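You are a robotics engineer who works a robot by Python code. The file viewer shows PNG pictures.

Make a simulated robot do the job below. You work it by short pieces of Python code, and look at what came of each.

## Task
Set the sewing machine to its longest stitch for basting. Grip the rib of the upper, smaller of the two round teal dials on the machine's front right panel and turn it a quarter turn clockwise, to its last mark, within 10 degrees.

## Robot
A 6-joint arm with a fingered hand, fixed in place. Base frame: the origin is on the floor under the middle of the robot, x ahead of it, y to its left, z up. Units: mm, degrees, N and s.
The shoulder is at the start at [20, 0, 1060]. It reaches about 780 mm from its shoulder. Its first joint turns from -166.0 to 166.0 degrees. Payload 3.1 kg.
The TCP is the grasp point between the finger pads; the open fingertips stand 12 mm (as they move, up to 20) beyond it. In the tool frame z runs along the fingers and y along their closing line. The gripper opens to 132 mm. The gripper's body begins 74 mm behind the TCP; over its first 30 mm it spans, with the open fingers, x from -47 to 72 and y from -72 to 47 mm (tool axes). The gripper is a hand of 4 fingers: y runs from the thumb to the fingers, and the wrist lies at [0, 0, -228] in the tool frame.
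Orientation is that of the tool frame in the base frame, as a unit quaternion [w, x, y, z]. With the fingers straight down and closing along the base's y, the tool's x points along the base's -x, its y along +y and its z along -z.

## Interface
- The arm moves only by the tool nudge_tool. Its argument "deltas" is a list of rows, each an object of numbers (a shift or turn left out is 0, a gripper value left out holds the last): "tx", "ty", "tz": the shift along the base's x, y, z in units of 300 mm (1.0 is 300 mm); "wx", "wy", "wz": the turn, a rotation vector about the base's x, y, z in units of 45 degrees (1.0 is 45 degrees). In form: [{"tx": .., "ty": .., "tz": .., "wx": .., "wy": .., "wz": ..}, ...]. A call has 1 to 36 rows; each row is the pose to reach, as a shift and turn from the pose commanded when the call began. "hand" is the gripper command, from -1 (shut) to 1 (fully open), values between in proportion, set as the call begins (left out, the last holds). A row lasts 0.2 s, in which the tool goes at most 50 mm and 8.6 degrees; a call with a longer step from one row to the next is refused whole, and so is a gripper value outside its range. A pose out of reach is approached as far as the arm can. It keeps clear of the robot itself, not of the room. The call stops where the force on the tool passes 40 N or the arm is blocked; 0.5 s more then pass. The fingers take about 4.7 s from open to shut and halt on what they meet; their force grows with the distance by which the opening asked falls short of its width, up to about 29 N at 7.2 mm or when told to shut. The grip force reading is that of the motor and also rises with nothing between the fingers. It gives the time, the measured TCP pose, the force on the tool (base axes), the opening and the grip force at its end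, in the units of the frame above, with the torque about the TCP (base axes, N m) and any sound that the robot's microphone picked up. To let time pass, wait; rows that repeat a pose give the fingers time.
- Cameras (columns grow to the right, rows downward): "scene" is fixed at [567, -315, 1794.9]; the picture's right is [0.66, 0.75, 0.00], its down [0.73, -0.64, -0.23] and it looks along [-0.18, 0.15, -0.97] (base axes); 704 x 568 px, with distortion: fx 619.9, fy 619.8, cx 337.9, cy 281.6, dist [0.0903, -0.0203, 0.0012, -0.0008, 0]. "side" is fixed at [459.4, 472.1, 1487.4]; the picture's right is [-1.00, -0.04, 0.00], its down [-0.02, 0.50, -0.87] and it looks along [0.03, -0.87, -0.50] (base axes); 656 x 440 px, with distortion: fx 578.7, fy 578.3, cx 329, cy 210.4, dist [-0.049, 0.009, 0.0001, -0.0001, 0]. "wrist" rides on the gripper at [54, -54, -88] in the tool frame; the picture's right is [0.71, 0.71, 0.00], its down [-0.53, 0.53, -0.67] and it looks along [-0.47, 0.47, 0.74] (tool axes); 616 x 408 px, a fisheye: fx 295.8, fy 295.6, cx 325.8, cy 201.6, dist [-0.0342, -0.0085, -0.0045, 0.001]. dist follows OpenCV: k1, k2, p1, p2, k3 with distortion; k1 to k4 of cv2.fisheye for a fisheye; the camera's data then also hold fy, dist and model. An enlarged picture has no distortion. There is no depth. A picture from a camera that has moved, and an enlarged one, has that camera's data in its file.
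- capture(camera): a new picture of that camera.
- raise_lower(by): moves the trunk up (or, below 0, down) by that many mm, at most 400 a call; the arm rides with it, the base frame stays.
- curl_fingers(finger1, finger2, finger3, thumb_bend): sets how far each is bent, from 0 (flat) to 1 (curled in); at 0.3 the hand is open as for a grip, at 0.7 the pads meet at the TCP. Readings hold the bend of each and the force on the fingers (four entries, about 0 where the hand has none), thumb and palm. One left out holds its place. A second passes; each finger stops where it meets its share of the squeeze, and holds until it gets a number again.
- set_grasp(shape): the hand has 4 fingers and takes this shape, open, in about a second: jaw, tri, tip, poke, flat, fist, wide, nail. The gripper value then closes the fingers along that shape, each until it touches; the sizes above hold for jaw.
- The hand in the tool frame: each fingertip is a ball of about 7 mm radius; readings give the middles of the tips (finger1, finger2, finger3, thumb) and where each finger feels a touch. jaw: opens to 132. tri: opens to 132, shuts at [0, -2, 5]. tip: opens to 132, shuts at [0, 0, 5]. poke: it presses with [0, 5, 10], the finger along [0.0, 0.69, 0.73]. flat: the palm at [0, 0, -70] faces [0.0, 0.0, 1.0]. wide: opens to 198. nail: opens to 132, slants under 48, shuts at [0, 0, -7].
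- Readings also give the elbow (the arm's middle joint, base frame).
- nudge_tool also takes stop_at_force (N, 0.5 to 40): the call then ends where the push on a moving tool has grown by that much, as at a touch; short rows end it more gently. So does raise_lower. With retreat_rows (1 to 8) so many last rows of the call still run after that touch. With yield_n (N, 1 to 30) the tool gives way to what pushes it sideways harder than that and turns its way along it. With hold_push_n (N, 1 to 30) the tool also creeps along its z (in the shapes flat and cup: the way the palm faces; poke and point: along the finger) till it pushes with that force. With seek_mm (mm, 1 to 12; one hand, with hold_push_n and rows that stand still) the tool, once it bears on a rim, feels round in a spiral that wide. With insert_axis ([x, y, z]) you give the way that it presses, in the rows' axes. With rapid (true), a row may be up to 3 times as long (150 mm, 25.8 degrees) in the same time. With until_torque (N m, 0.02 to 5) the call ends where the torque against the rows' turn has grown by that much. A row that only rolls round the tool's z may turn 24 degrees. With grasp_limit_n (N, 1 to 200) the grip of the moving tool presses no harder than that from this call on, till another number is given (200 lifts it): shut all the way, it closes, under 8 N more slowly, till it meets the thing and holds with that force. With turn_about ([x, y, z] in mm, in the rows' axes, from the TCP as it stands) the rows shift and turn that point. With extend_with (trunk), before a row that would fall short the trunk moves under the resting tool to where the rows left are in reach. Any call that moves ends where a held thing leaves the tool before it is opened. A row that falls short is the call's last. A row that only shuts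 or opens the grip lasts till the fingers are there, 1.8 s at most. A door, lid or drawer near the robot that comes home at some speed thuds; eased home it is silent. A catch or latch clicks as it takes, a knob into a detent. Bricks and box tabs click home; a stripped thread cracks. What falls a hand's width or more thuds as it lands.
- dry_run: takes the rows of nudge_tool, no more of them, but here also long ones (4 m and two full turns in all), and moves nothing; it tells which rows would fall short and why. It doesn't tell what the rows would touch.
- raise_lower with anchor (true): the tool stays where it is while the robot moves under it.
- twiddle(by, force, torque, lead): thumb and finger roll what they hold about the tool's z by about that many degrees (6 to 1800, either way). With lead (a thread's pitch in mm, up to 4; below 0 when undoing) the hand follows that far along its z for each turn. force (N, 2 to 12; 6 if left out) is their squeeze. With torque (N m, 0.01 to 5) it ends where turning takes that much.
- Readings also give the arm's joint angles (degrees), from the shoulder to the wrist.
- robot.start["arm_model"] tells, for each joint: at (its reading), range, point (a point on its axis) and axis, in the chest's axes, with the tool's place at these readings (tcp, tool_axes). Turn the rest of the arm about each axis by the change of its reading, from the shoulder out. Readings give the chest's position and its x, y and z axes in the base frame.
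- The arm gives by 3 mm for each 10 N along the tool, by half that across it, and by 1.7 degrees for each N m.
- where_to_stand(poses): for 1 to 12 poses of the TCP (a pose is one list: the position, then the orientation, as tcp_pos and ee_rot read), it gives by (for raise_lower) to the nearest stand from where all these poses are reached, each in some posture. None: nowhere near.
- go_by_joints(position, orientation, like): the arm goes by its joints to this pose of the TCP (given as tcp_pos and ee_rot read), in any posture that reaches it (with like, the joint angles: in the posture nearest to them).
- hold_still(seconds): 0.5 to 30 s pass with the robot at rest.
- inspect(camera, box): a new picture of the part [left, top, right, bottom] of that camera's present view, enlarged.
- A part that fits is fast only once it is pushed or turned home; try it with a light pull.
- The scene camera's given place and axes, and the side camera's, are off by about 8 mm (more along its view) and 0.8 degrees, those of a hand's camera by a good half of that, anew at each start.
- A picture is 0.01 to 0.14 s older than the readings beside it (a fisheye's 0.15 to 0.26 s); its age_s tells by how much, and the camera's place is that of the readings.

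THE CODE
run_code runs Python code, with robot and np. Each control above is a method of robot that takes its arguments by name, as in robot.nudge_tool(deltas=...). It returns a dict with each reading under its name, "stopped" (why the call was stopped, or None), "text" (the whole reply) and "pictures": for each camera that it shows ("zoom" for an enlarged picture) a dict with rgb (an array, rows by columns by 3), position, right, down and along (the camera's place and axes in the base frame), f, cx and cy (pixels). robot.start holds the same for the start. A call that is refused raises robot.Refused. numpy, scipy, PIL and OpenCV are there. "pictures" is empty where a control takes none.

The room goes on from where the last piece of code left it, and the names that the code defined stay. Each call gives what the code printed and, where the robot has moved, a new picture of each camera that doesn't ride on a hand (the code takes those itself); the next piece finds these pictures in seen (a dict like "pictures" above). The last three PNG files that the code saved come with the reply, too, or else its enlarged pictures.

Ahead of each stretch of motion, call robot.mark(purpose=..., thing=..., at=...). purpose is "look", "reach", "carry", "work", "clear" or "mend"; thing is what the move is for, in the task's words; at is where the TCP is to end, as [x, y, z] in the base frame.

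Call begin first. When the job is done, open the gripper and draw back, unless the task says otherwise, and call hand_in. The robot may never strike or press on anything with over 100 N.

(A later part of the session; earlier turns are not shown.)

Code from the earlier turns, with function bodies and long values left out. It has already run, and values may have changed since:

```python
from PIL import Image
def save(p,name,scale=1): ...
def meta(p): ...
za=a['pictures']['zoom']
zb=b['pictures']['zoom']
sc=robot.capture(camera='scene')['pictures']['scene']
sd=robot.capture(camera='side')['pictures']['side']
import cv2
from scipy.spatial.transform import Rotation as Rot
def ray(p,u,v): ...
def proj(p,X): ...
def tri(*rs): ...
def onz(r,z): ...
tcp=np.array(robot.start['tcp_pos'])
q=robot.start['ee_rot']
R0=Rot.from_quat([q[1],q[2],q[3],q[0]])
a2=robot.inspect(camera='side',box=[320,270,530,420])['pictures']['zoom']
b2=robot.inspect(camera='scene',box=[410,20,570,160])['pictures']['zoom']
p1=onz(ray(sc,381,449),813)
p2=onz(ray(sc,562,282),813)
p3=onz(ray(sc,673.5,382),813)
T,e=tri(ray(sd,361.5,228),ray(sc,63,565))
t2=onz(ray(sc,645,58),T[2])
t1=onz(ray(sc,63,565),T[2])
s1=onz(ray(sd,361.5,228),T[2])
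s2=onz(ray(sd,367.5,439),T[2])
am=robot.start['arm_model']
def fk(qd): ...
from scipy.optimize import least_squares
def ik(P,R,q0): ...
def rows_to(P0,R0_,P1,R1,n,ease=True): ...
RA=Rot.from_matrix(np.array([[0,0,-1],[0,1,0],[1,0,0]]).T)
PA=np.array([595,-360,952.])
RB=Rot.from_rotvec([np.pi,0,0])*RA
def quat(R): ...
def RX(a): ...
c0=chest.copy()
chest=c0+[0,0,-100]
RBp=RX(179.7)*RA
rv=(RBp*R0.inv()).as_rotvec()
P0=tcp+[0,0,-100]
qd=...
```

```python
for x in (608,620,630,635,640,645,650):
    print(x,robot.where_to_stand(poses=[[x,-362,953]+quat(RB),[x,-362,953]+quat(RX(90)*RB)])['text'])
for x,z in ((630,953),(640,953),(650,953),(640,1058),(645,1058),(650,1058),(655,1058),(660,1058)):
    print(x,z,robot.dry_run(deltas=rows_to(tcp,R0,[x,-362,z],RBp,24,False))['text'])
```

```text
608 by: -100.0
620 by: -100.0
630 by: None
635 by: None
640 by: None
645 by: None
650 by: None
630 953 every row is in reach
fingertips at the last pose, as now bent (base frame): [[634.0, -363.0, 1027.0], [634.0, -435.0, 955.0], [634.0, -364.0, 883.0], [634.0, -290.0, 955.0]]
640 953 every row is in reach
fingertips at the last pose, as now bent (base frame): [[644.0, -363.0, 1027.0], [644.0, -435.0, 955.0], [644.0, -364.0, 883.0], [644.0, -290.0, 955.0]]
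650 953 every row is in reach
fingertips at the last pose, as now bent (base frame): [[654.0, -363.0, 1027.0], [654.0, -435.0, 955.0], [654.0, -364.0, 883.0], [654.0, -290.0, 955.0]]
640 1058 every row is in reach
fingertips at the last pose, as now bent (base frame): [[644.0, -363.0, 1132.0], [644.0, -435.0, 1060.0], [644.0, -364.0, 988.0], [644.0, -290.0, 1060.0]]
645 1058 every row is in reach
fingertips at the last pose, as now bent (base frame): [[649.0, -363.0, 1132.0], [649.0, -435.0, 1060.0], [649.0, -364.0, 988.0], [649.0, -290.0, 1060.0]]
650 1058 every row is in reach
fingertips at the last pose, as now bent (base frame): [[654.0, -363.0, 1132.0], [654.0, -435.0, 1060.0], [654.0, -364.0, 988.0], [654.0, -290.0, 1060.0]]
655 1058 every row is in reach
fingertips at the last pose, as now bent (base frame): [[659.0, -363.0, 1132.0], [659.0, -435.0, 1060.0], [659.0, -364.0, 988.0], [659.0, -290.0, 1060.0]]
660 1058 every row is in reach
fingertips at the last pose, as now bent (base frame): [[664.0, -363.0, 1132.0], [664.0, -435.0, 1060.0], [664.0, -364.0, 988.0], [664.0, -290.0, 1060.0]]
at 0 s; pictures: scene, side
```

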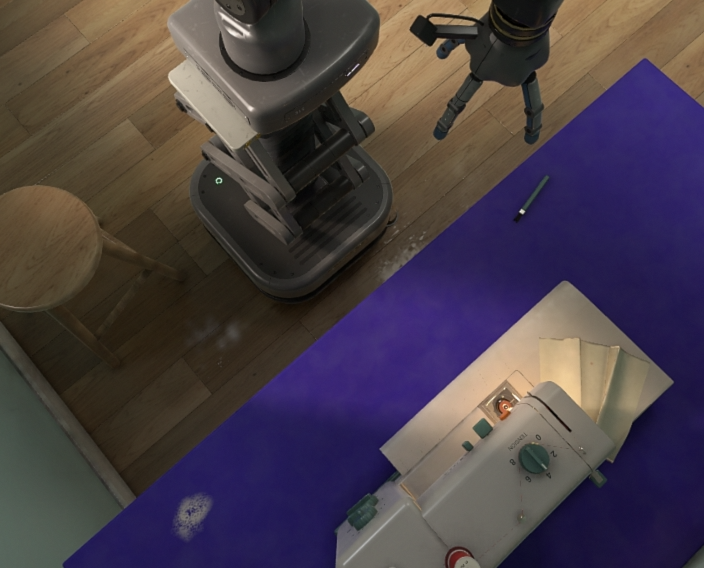

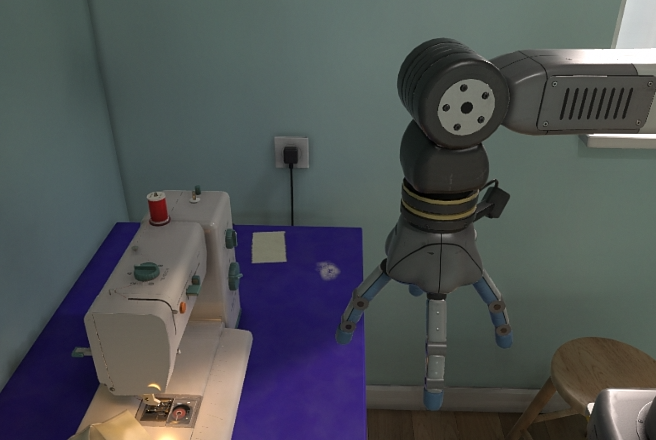

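```python
def pose(r):
    q=r['ee_rot']; return np.array(r['tcp_pos'],float),Rot.from_quat([q[1],q[2],q[3],q[0]])
def trap(n,m):
    v=np.array([min(1,(k+1)/(m+1),(n-k)/(m+1)) for k in range(n)]); return np.cumsum(v)/v.sum()
def rows_s(d,rvdeg,ss):
    return [dict(zip(('tx','ty','tz','wx','wy','wz'),map(float,np.r_[np.array(d)*s/300,np.array(rvdeg)*s/45]))) for s in ss]
PRE=np.array([608,-362,953.])
robot.mark(purpose='reach',thing='rib of the upper teal dial',at=PRE.tolist())
r=robot.raise_lower(by=-100); print(r['text'])
r=robot.set_grasp(shape='tip'); print(r['text'])
P,R=pose(r)
rv=(RB*R.inv()).as_rotvec()
if rv[0]<0:
    a=np.linalg.norm(rv); rv=-rv/a*(2*np.pi-a)
rows=rows_s(PRE-P,np.degrees(rv),trap(25,3))
dr=robot.dry_run(deltas=rows)['text']; print(dr)
if dr.startswith('every row'):
    r=robot.nudge_tool(deltas=rows,hand=-1+2*18/132); print(r['text'])
    w1=robot.capture(camera='wrist')['pictures']['wrist']; save(w1,'c.png',2)
    a3=robot.inspect(camera='side',box=[205,200,315,275])['pictures']['zoom']; save(a3,'a.png',2)
    b3=robot.inspect(camera='scene',box=[290,450,405,545])['pictures']['zoom']; save(b3,'b.png',2)
```

```text
t: 1.8
tcp_pos: [385.0, 67.6, 1030.9]
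ee_rot: [0.0, 0.0, 1.0, -0.001]
contact_force: [0.5, -0.2, 0.0]
moment: [0.0, 0.0, -0.01]
width: 131.8
grasp_force: 0.0
shape: jaw
bend: [0.3, 0.3, 0.3, 0.3]
finger forces: [0.0, 0.1, 0.0, 0.0, 0.1, 0.1]
fingertips: [[72.7, 0.6, 5.6], [0.0, 71.1, 4.6], [-71.4, -0.5, 5.5], [0.0, -73.2, 5.6]]
joint angles: [-10.7, 14.7, 0.0, 73.2, -0.1, 92.2, -79.3]
elbow: [121.9, 17.3, 1217.1]
trunk travel left (down, up): [-84.0, 302.0]
chest position: [0.7, 0.9, 958.7]
chest axes: [[1.0, 0.0, -0.0009], [0.0, 1.0, -0.0009], [0.0009, 0.0009, 1.0]]
t: 2.7
tcp_pos: [385.0, 67.7, 1030.5]
ee_rot: [0.0, 0.0, 1.0, -0.001]
contact_force: [-0.8, 0.5, 0.1]
moment: [0.02, -0.02, 0.01]
width: 131.9
grasp_force: 0.1
shape: tip
bend: [0.07, 0.3, 0.07, 0.24]
finger forces: [0.0, 0.1, 0.1, 0.0, 0.1, 0.0]
fingertips: [[93.4, -0.4, -6.6], [0.0, 71.1, 4.6], [-94.3, 0.4, -6.6], [0.0, -73.2, 5.6]]
joint angles: [-10.7, 14.6, 0.0, 73.3, -0.1, 92.1, -79.3]
elbow: [121.9, 17.3, 1217.1]
trunk travel left (down, up): [-84.0, 302.0]
chest position: [0.7, 1.0, 958.8]
chest axes: [[1.0, 0.0, -0.001], [0.0, 1.0, -0.0009], [0.001, 0.0009, 1.0]]
every row is in reach
fingertips at the last pose, as now bent (base frame): [[600.0, -361.0, 1048.0], [612.0, -433.0, 954.0], [600.0, -361.0, 860.0], [612.0, -288.0, 954.0]]
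t: 8.8
tcp_pos: [605.6, -361.4, 954.1]
ee_rot: [0.0, 0.707, -0.001, 0.708]
contact_force: [-0.7, -0.3, 0.3]
moment: [0.01, 0.0, 0.05]
width: 16.9
grasp_force: 0.1
shape: tip
bend: [0.05, 0.65, 0.05, 0.65]
finger forces: [0.1, 0.0, 0.0, 0.0, 0.1, 0.1]
fingertips: [[96.2, 0.1, -10.2], [0.0, 15.8, 4.9], [-96.2, 0.1, -10.4], [0.3, -15.3, 6.1]]
joint angles: [45.3, 61.4, 0.0, 58.6, 116.5, 52.5, -39.1]
elbow: [203.0, -183.9, 1059.2]
joints allow a turn about the tool's z of: [210.0, -130.0]
trunk travel left (down, up): [-84.0, 302.0]
chest position: [0.5, -0.4, 958.8]
chest axes: [[1.0, 0.0, -0.0012], [0.0, 1.0, 0.0002], [0.0012, -0.0002, 1.0]]
at 9 s; pictures: scene, side, c.png, a.png, b.png
```

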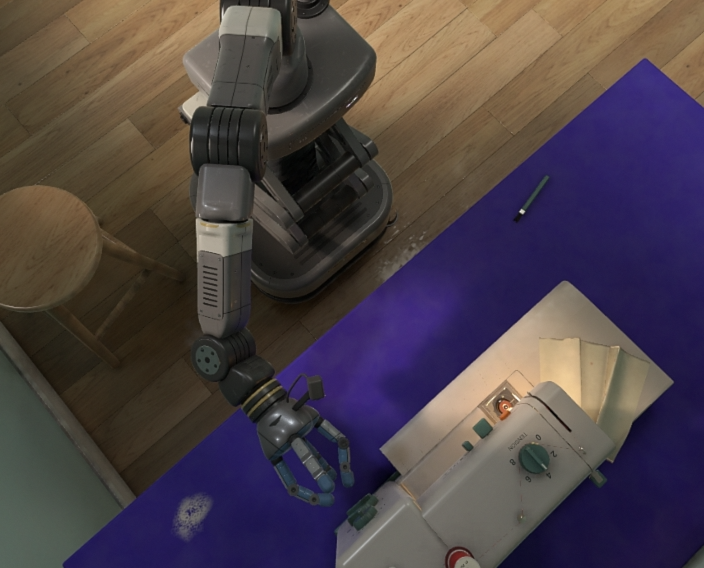

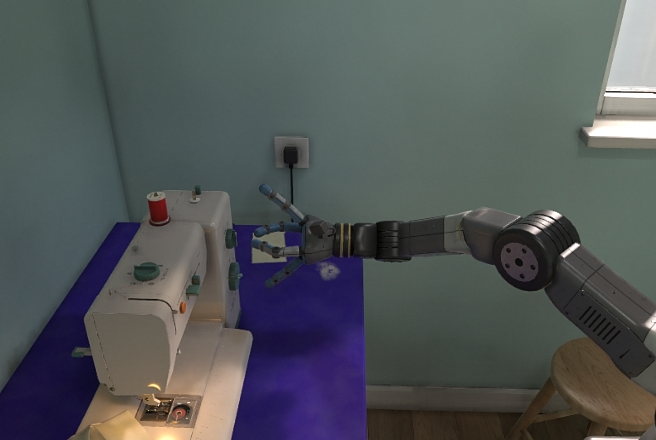

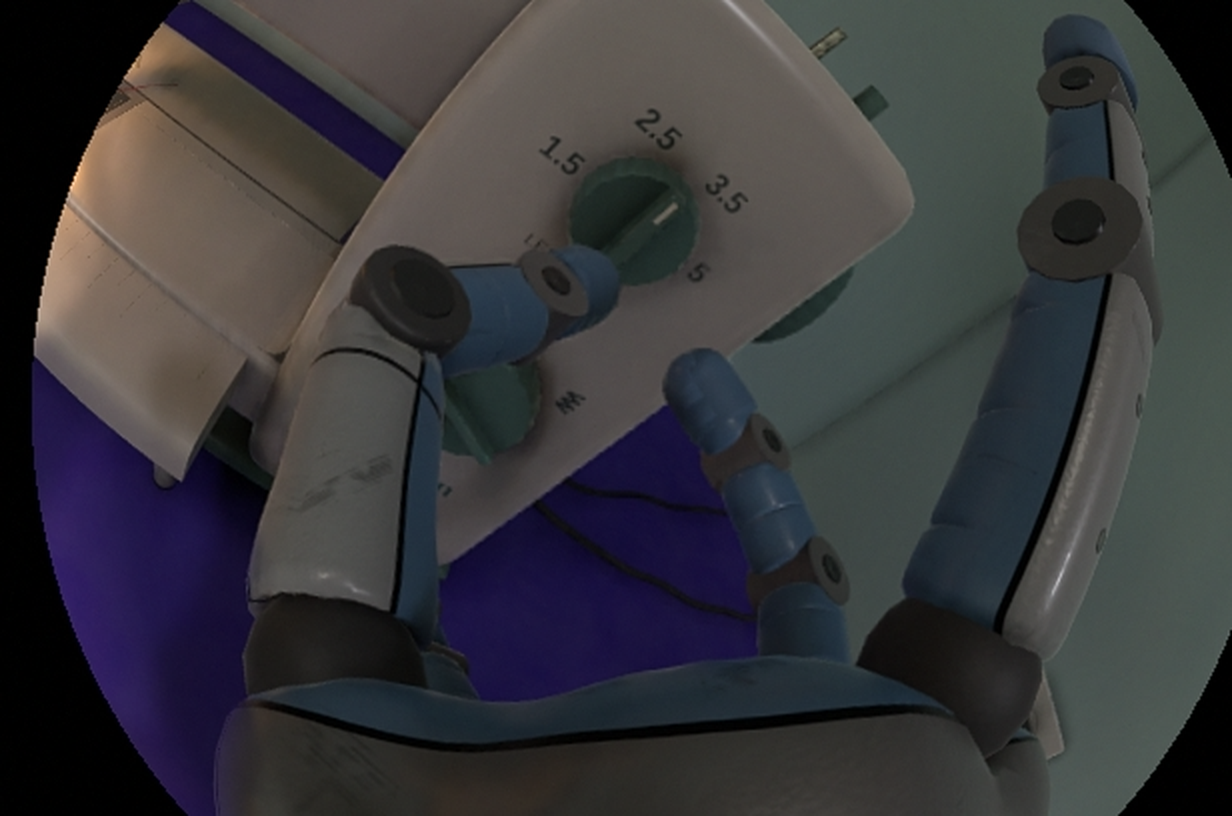

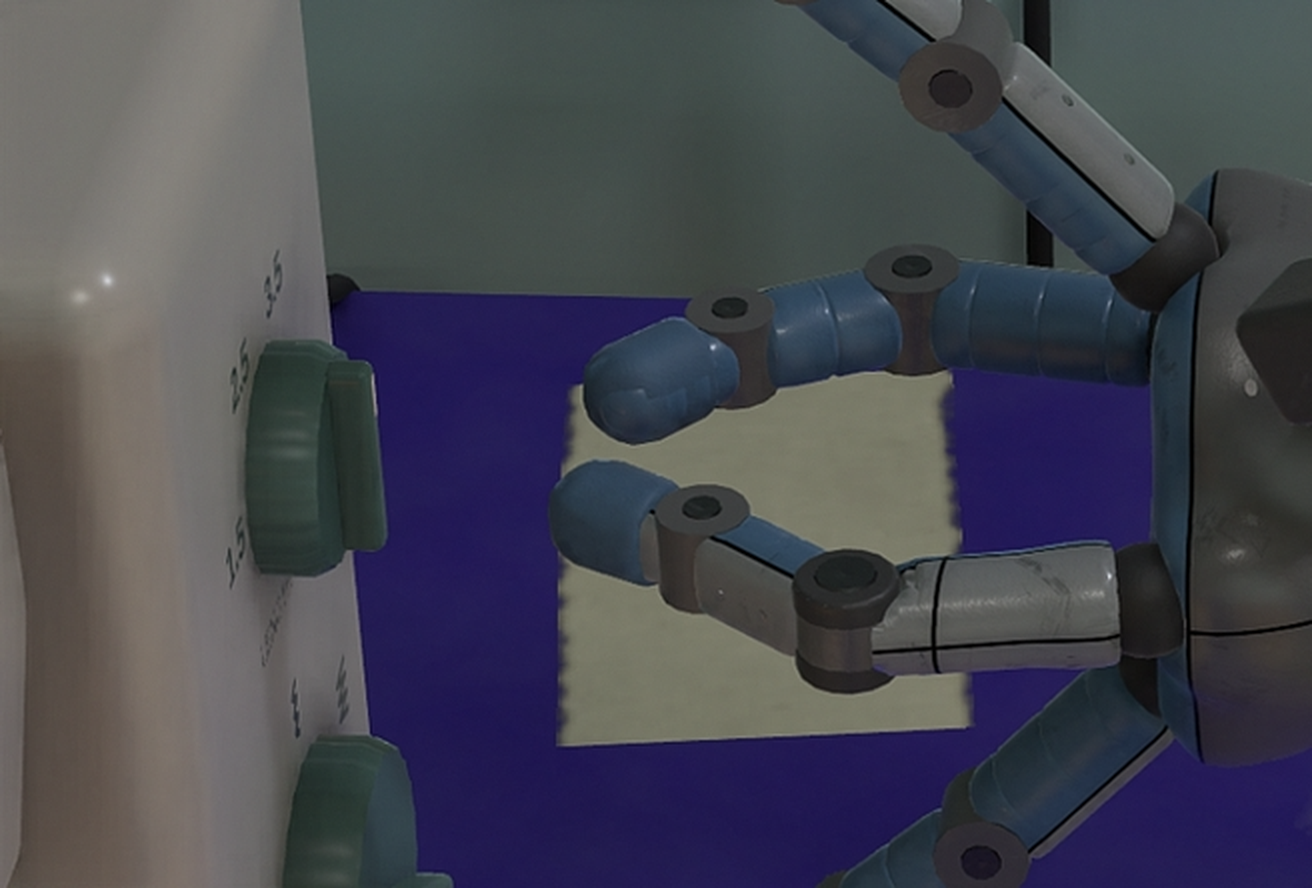

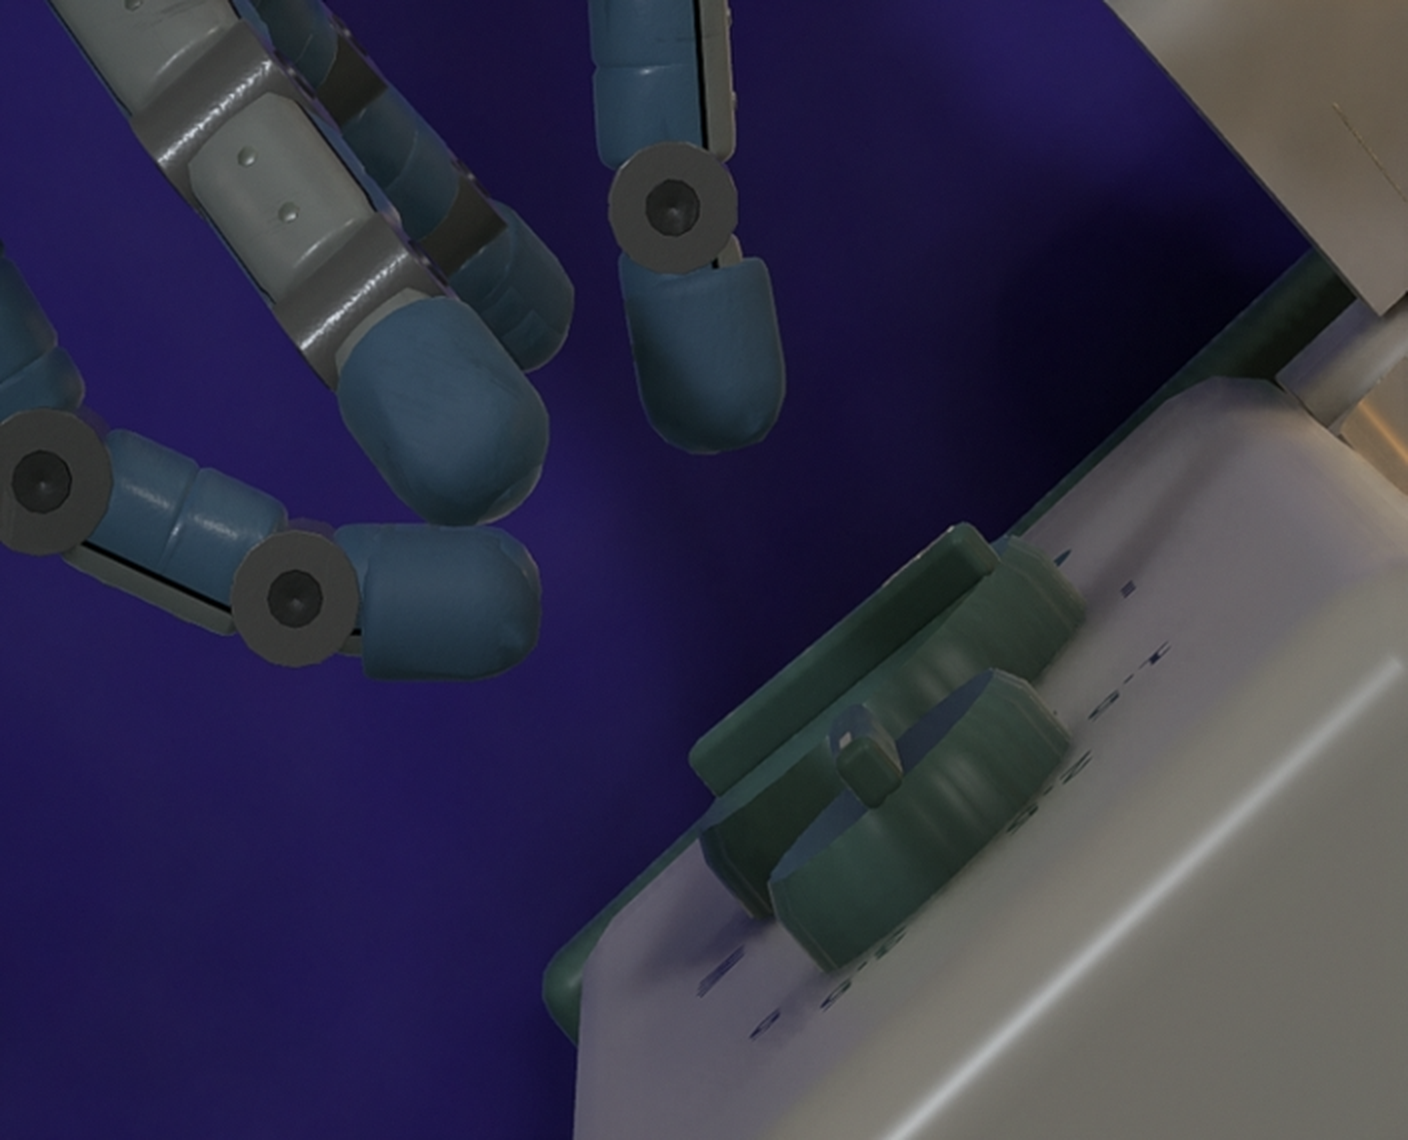

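```python
P,R=pose(r); tips=[P+R.apply(t) for t in r['fingertips']]; print(tips)
def off(p,uvs,Xs):
    ds=[]
    for (u,v),X in zip(uvs,Xs):
        o,d=ray(p,(u-.5)/2,(v-.5)/2); ds.append(X-(o+d*((X-o)@d)))
    print(ds); return np.mean(ds,0)
oS=off(a3,[(606,516),(638,389)],[tips[3],tips[1]]); oC=off(b3,[(712,385),(472,603)],[tips[3],tips[1]])
def rs(p,u,v,o_): o,d=ray(p,(u-.5)/2,(v-.5)/2); return o+o_,d
for n,s_,c_ in (('hubT',(702,507),(673,208)),('hubF',(730,307),(295,599))):
    print(n,tri(rs(a3,*s_,oS),rs(b3,*c_,oC)))
F={}
for n,s_,c_ in (('white',(731,452),(551,596)),('ribtop outer',(724,425),(560,615)),('ribtop base',(686,425),(603,657)),('2.5',(596,435),(786,655)),('3.5',(629,343),(571,858)),('1.5',(592,610),(878,526))):
    F[n]=tri(rs(za,*s_,oS),rs(zb,*c_,oC)); print(n,F[n],proj(w1,F[n][0])*2)
wz=robot.inspect(camera='wrist',box=[240,45,420,225])['pictures']['zoom']; print(meta(wz),wz['rgb'].shape)
im=cv2.resize(wz['rgb'],None,fx=2,fy=2,interpolation=cv2.INTER_CUBIC)
for n in F:
    u=proj(wz,F[n][0])*2+.5; cv2.circle(im,(int(u[0]),int(u[1])),3,(255,0,0),1)
for X in (tips[1],tips[3]):
    u=proj(wz,X)*2+.5; cv2.circle(im,(int(u[0]),int(u[1])),int(14*wz['f']/np.linalg.norm(X-wz['position'])),(255,0,0),1)
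Image.fromarray(np.clip(im*1.6,0,255).astype(np.uint8)).save('c.png')
```

```text
[array([ 595.3, -361.6, 1050.3]), array([ 610.5, -377.2,  954.1]), array([ 595.3, -361.3,  857.9]), array([ 611.7, -346.1,  954.4])]
[array([-1.2, -1.3,  1.7]), array([-2.3, -0.4, -0.1])]
[array([-10. ,  -0.7,  -0.6]), array([-11.1,   1.4,  -0.8])]
hubT (array([ 595.2, -336.1,  961.6]), [0.4, 0.4])
hubF (array([ 598.5, -391.2,  961.2]), [0.3, 0.3])
white (array([ 645.5, -357.4,  966.2]), [0.0, 0.0]) [673.9 251.6]
ribtop outer (array([ 646.5, -357.7,  970.6]), [0.3, 0.3]) [687.8 239.1]
ribtop base (array([ 651.7, -357.1,  970.8]), [0.2, 0.2]) [685.7 227.9]
2.5 (array([ 661.6, -344.6,  976.7]), [0.0, 0.0]) [666. 166.]
3.5 (array([ 661.7, -369.9,  976.7]), [0.0, 0.0]) [732.9 229.6]
1.5 (array([ 661.6, -331.8,  955.4]), [0.0, 0.0]) [571.3 189.3]
{'position': array([ 519.1, -307.7, 1008.3]), 'right': array([-0. , -0.7,  0.7]), 'down': array([-0.7, -0.5, -0.5]), 'along': array([ 0.7, -0.5, -0.5]), 'f': 865.9, 'cx': 292.1, 'cy': 541.4, 'age_s': 0.177} (616, 616, 3)
at 9 s; pictures: c.png
```

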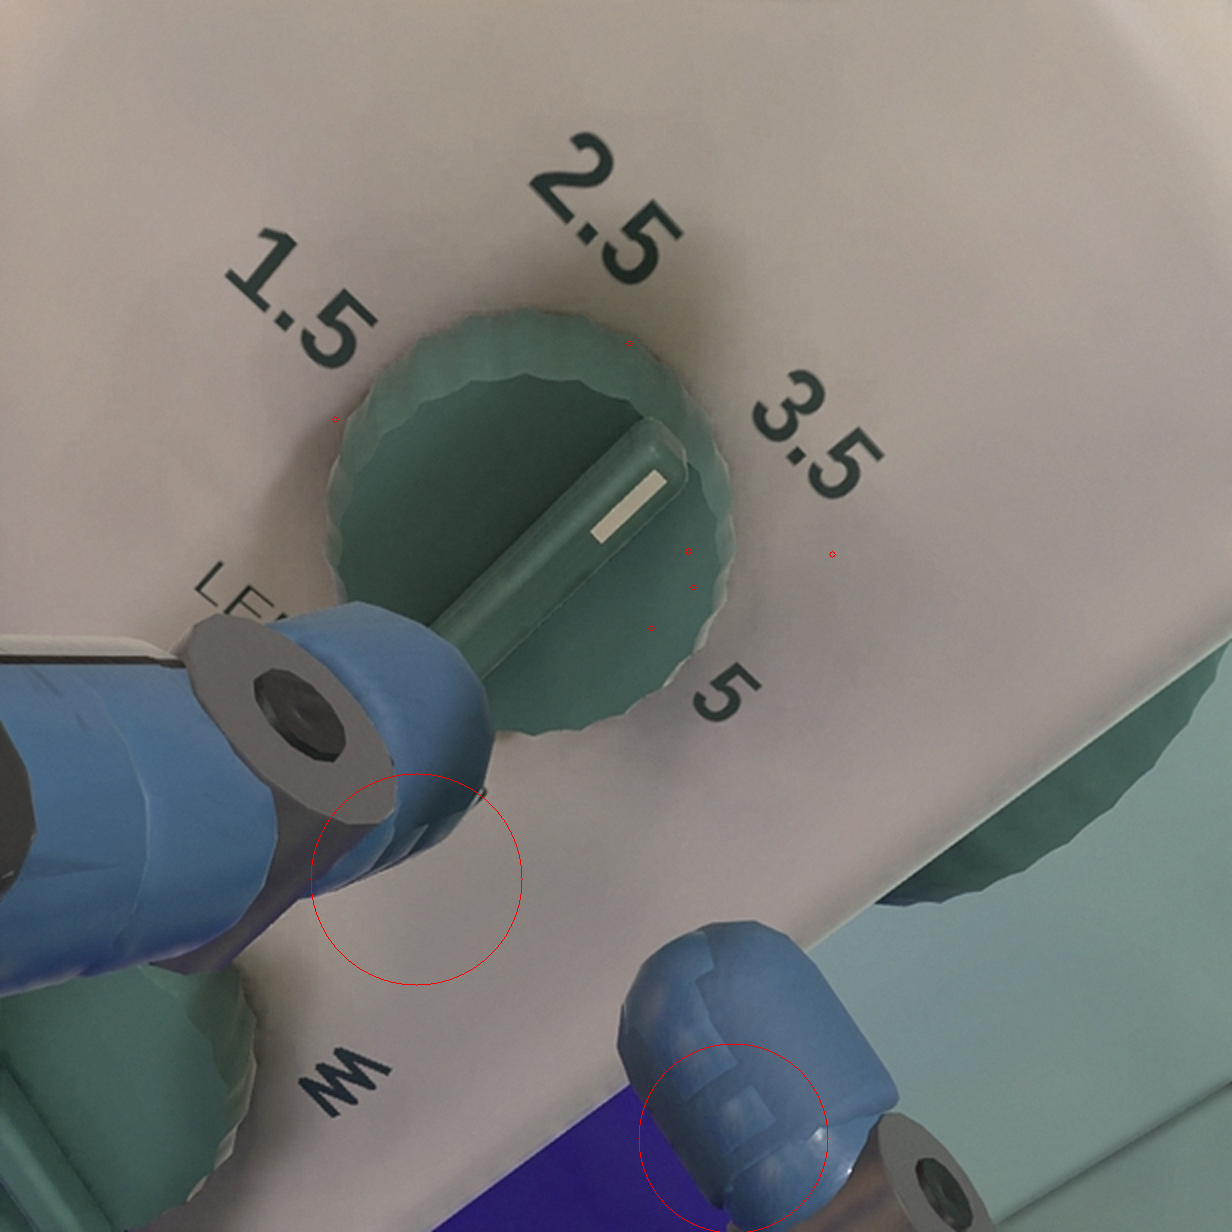

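```python
oW=off(wz,[(370,735),(732,1030)],[tips[3],tips[1]])
def onx(r_,x): o,d=r_; return o+d*(x-o[0])/d[0]
print('white',onx(rs(wz,628,507,oW),645.5),onx(rs(wz,660,476,oW),645.5),onx(rs(wz,596,538,oW),645.5))
for n,uv in (('1.5',(303,298)),('2.5',(608,208)),('3.5',(816,434)),('5',(727,693))): print(n,onx(rs(wz,*uv,oW),661.6))
rim=[(527,374),(580,381),(478,380),(418,405),(380,438),(350,490),(340,545),(343,590),(535,735),(580,730),(625,713),(665,685),(698,645),(718,590),(722,540),(712,490),(630,402)]
pts=np.array([onx(rs(wz,*uv,oW),651.7) for uv in rim])[:,1:]
s=least_squares(lambda c:np.linalg.norm(pts-c[:2],axis=1)-c[2],[-357,955,16]);print(s.x,s.fun)
# dial face ends in the scene camera, rib ends in the side camera
print(onz(rs(b3,995,670,oC),955),onz(rs(b3,772,882,oC),955))
def ony(r_,y): o,d=r_; return o+d*(y-o[1])/d[1]
print(ony(rs(a3,370,362,oS),-357.4),ony(rs(a3,382,550,oS),-357.4),ony(rs(a3,295,340,oS),-357.4),ony(rs(a3,290,576,oS),-357.4))
```

```text
[array([-4.4, -7.6, -3.8]), array([-5.1, -4.4, -4.2])]
white [ 645.5 -356.5  966.4] [ 645.5 -356.5  969.9] [ 645.5 -356.5  962.9]
1.5 [ 661.6 -330.5  955.5]
2.5 [ 661.6 -343.2  977.7]
3.5 [ 661.6 -368.6  977.6]
5 [ 661.6 -381.6  955.7]
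[-356.5  955.3   16.1] [-0.1 -0.1 -0.1  0.   0.1  0.  -0.1  0.1 -0.   0.  -0.  -0.  -0.  -0.1
  0.1  0.3 -0.1]
[ 651.7 -341.6  955. ] [ 652.  -372.8  955. ]
[ 645.8 -357.4  971.4] [ 646.7 -357.4  939.1] [ 656.4 -357.4  974.9] [ 660.6 -357.4  934.3]
at 9 s; pictures: none, as the robot has not moved
```

```python
def row(d=(0,0,0),w=(0,0,0)): return dict(zip(('tx','ty','tz','wx','wy','wz'),map(float,np.r_[np.array(d)/300,np.array(w)/45])))
C=np.array([638.6,-357.1,955.2])
robot.mark(purpose='reach',thing='rib of the upper teal dial',at=C.tolist())
P,R=pose(r); dy,dz=(C-P)[1:]
xs=[4.5,9,13.5,18,22,25,27.5,29,30,31,31.8,32.6,33.4,34.2,35,35.8]
rows=[row((x,dy*min(1,x/18),dz*min(1,x/18))) for x in xs]
r=robot.nudge_tool(deltas=rows,hand=-1+2*14/132,stop_at_force=2.5); print(r['text'])
def look():
    global wz2,a4,b4
    wz2=robot.inspect(camera='wrist',box=[240,70,420,250])['pictures']['zoom']
    Image.fromarray(np.clip(cv2.resize(wz2['rgb'],None,fx=2,fy=2,interpolation=cv2.INTER_CUBIC)*1.5,0,255).astype(np.uint8)).save('c.png')
    a4=robot.inspect(camera='side',box=[185,200,295,275])['pictures']['zoom']; save(a4,'a.png',2)
    b4=robot.inspect(camera='scene',box=[305,460,420,555])['pictures']['zoom']; save(b4,'b.png',2)
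look()
```

```text
t: 12.4
tcp_pos: [639.1, -356.5, 955.8]
ee_rot: [-0.001, 0.707, 0.0, 0.708]
contact_force: [-2.0, 0.7, 0.1]
moment: [0.0, 0.0, 0.06]
width: 13.8
grasp_force: 0.0
shape: tip
bend: [0.06, 0.66, 0.06, 0.66]
finger forces: [0.1, 0.0, 0.0, 0.1, 0.7, 0.0]
fingertips: [[94.9, 0.3, -8.1], [-0.3, 14.2, 5.1], [-94.6, 0.6, -7.5], [-0.1, -12.3, 5.3]]
touch: [-, -, -, [-1.2, -13.4, 12.7]]
joint angles: [42.4, 67.7, 0.0, 45.4, 113.6, 47.3, -32.6]
elbow: [220.3, -180.7, 1033.3]
joints allow a turn about the tool's z of: [200.0, -140.0]
trunk travel left (down, up): [-84.0, 302.0]
chest position: [0.5, -0.5, 958.8]
chest axes: [[1.0, 0.0, -0.0012], [0.0, 1.0, 0.0003], [0.0012, -0.0003, 1.0]]
stopped in row 16: the force on the tool changed by as much as was asked; the commanded pose now lies on the row's line, as far along as the tool got
at 12 s; pictures: scene, side, c.png, a.png, b.png
```

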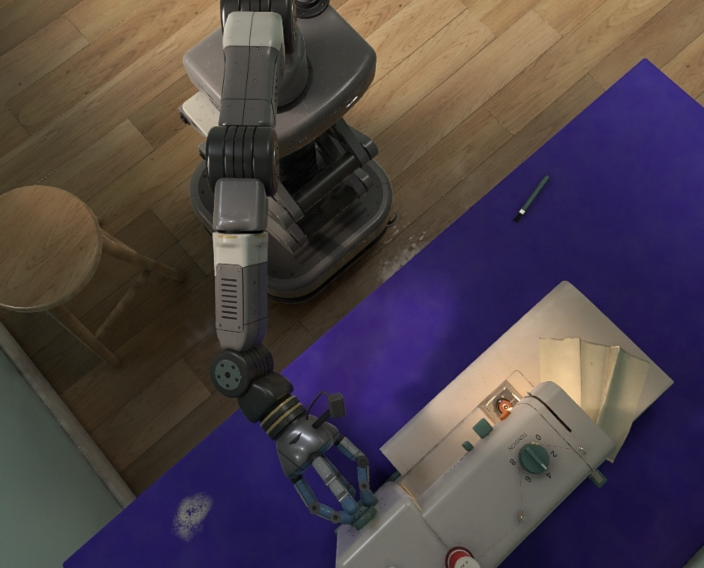

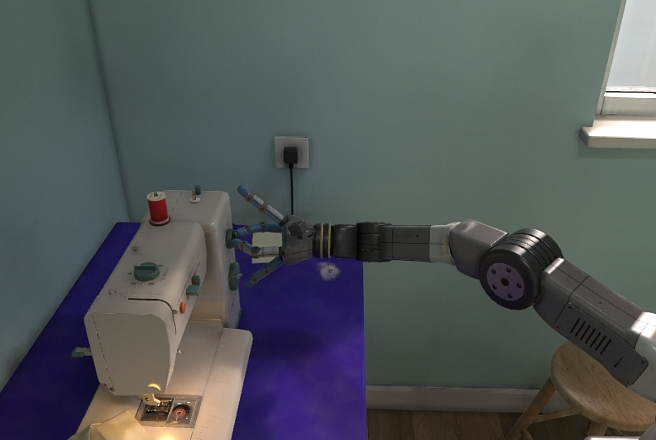

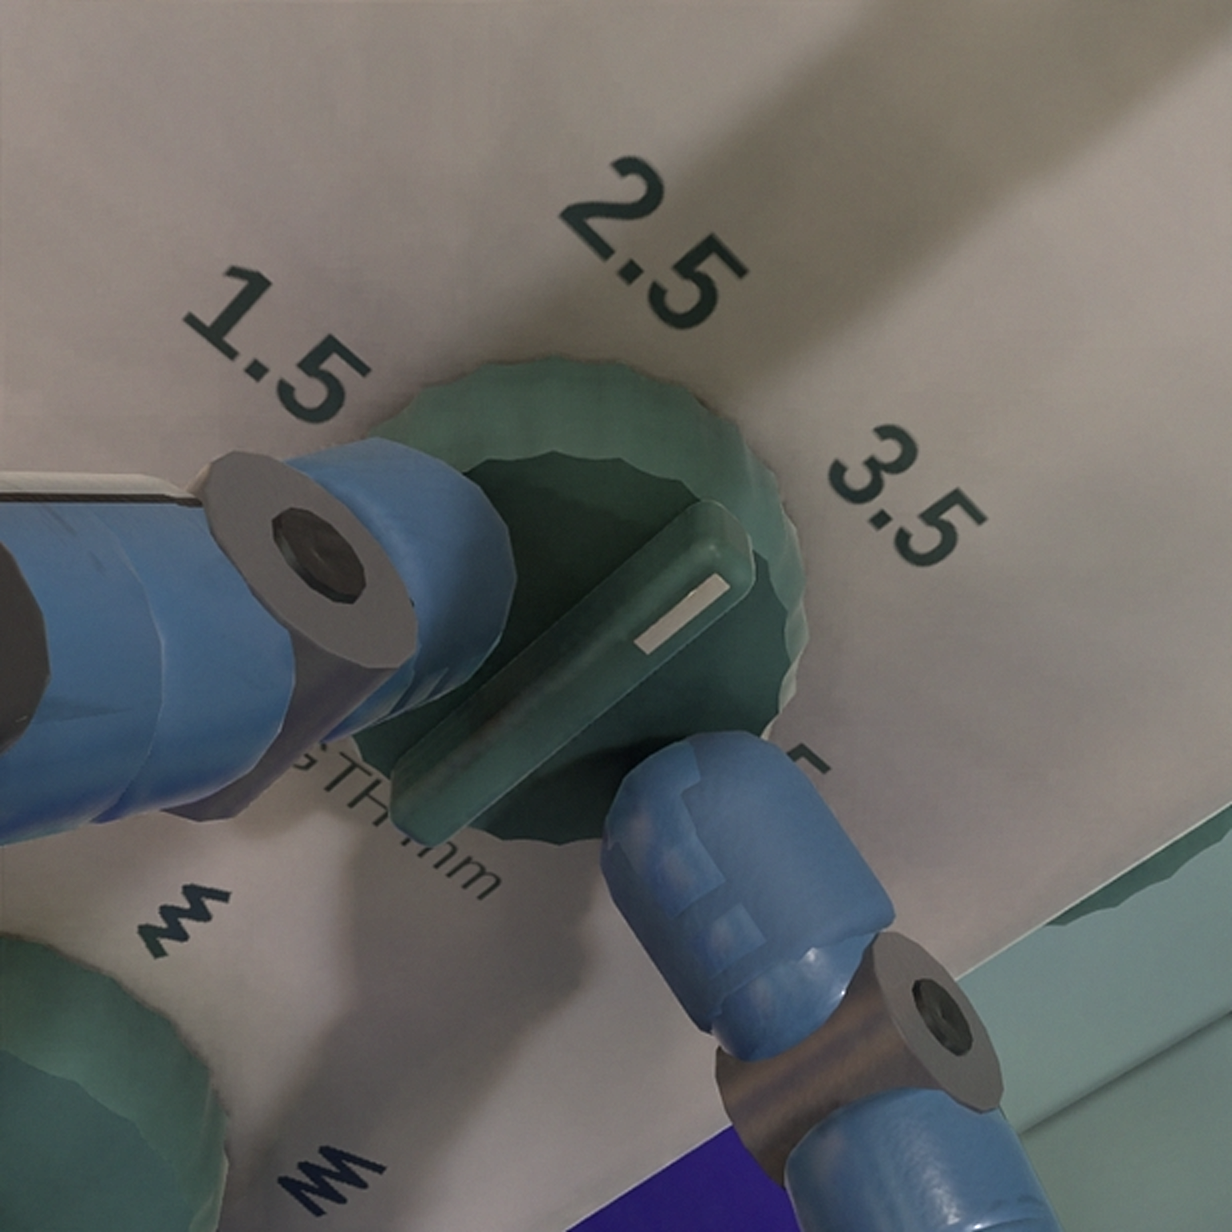

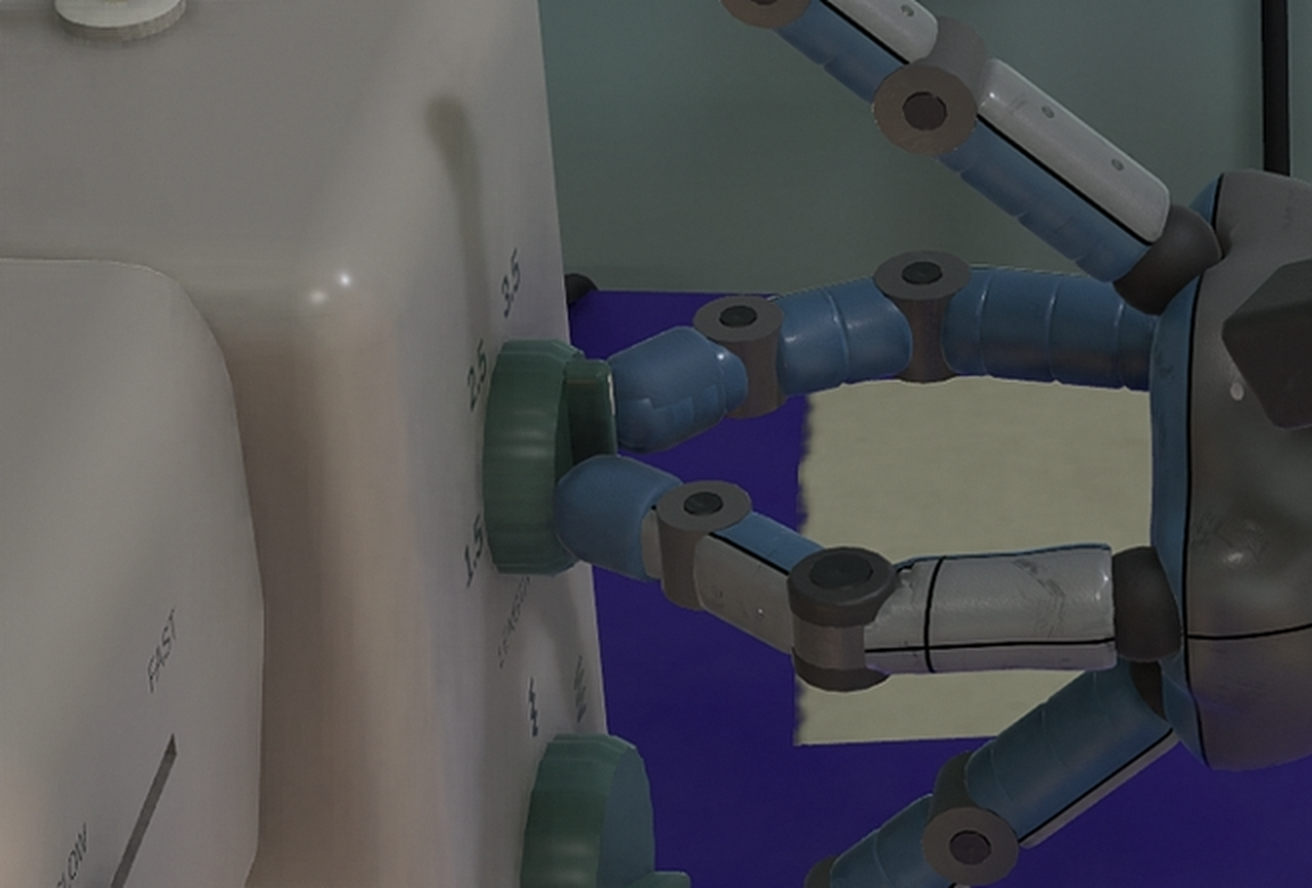

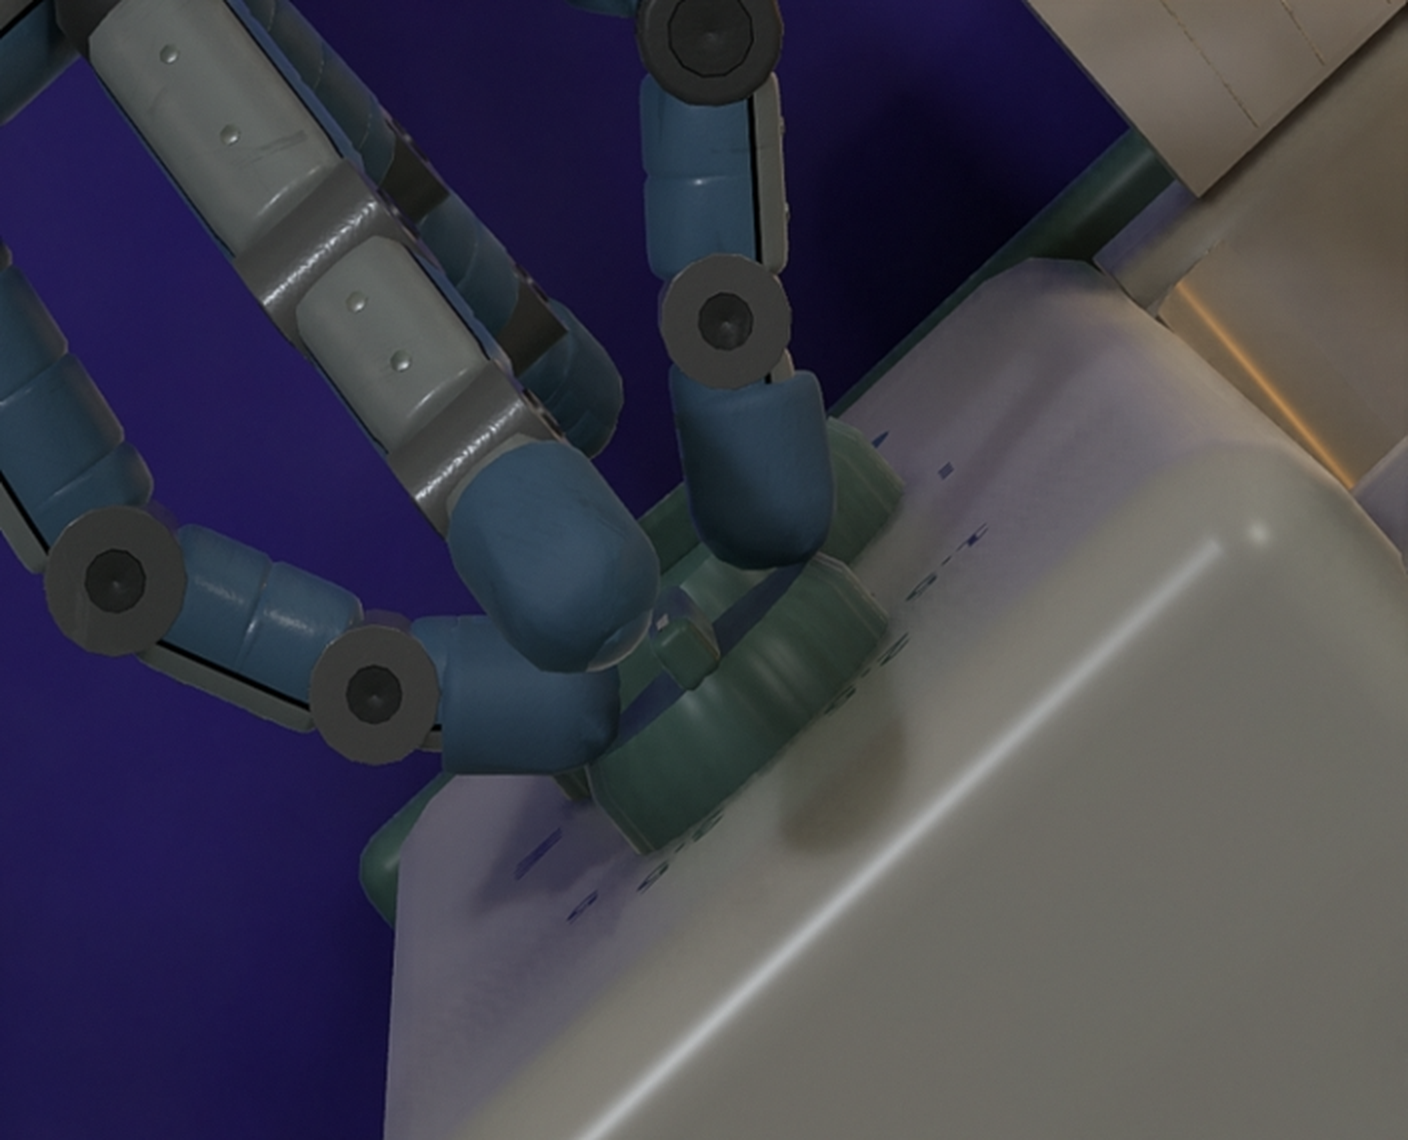

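```python
robot.mark(purpose='reach',thing='rib of the upper teal dial',at=[639.3,-356.8,955.4])
r=robot.nudge_tool(deltas=[row((0.2,-0.3,-0.4))]*5,hand=-1,grasp_limit_n=16); print(r['text'])
look()
```

```text
t: 14.6
tcp_pos: [638.8, -358.8, 955.3]
ee_rot: [0.001, 0.707, -0.001, 0.707]
contact_force: [-5.3, -1.2, 0.5]
mean force: [-5.02, -0.89, 0.09]
moment: [-0.01, -0.01, 0.03]
width: 2.3
grasp_force: 5.4
shape: tip
bend: [0.14, 0.71, 0.14, 0.72]
finger forces: [0.0, 0.0, 0.1, 0.0, 10.0, 0.0]
fingertips: [[88.9, -0.7, -3.1], [0.4, 7.1, 3.8], [-87.2, 0.0, -2.2], [0.3, -2.9, 2.8]]
touch: [-, -, -, [0.3, -1.2, 5.5]]
joint angles: [42.5, 68.0, 0.0, 45.3, 113.6, 47.3, -32.6]
elbow: [217.2, -179.4, 1030.6]
joints allow a turn about the tool's z of: [200.0, -140.0]
trunk travel left (down, up): [-84.0, 302.0]
chest position: [0.5, 0.2, 959.4]
chest axes: [[1.0, 0.0, -0.0003], [0.0, 1.0, 0.0005], [0.0003, -0.0005, 1.0]]
at 15 s; pictures: scene, side, c.png, a.png, b.png
```

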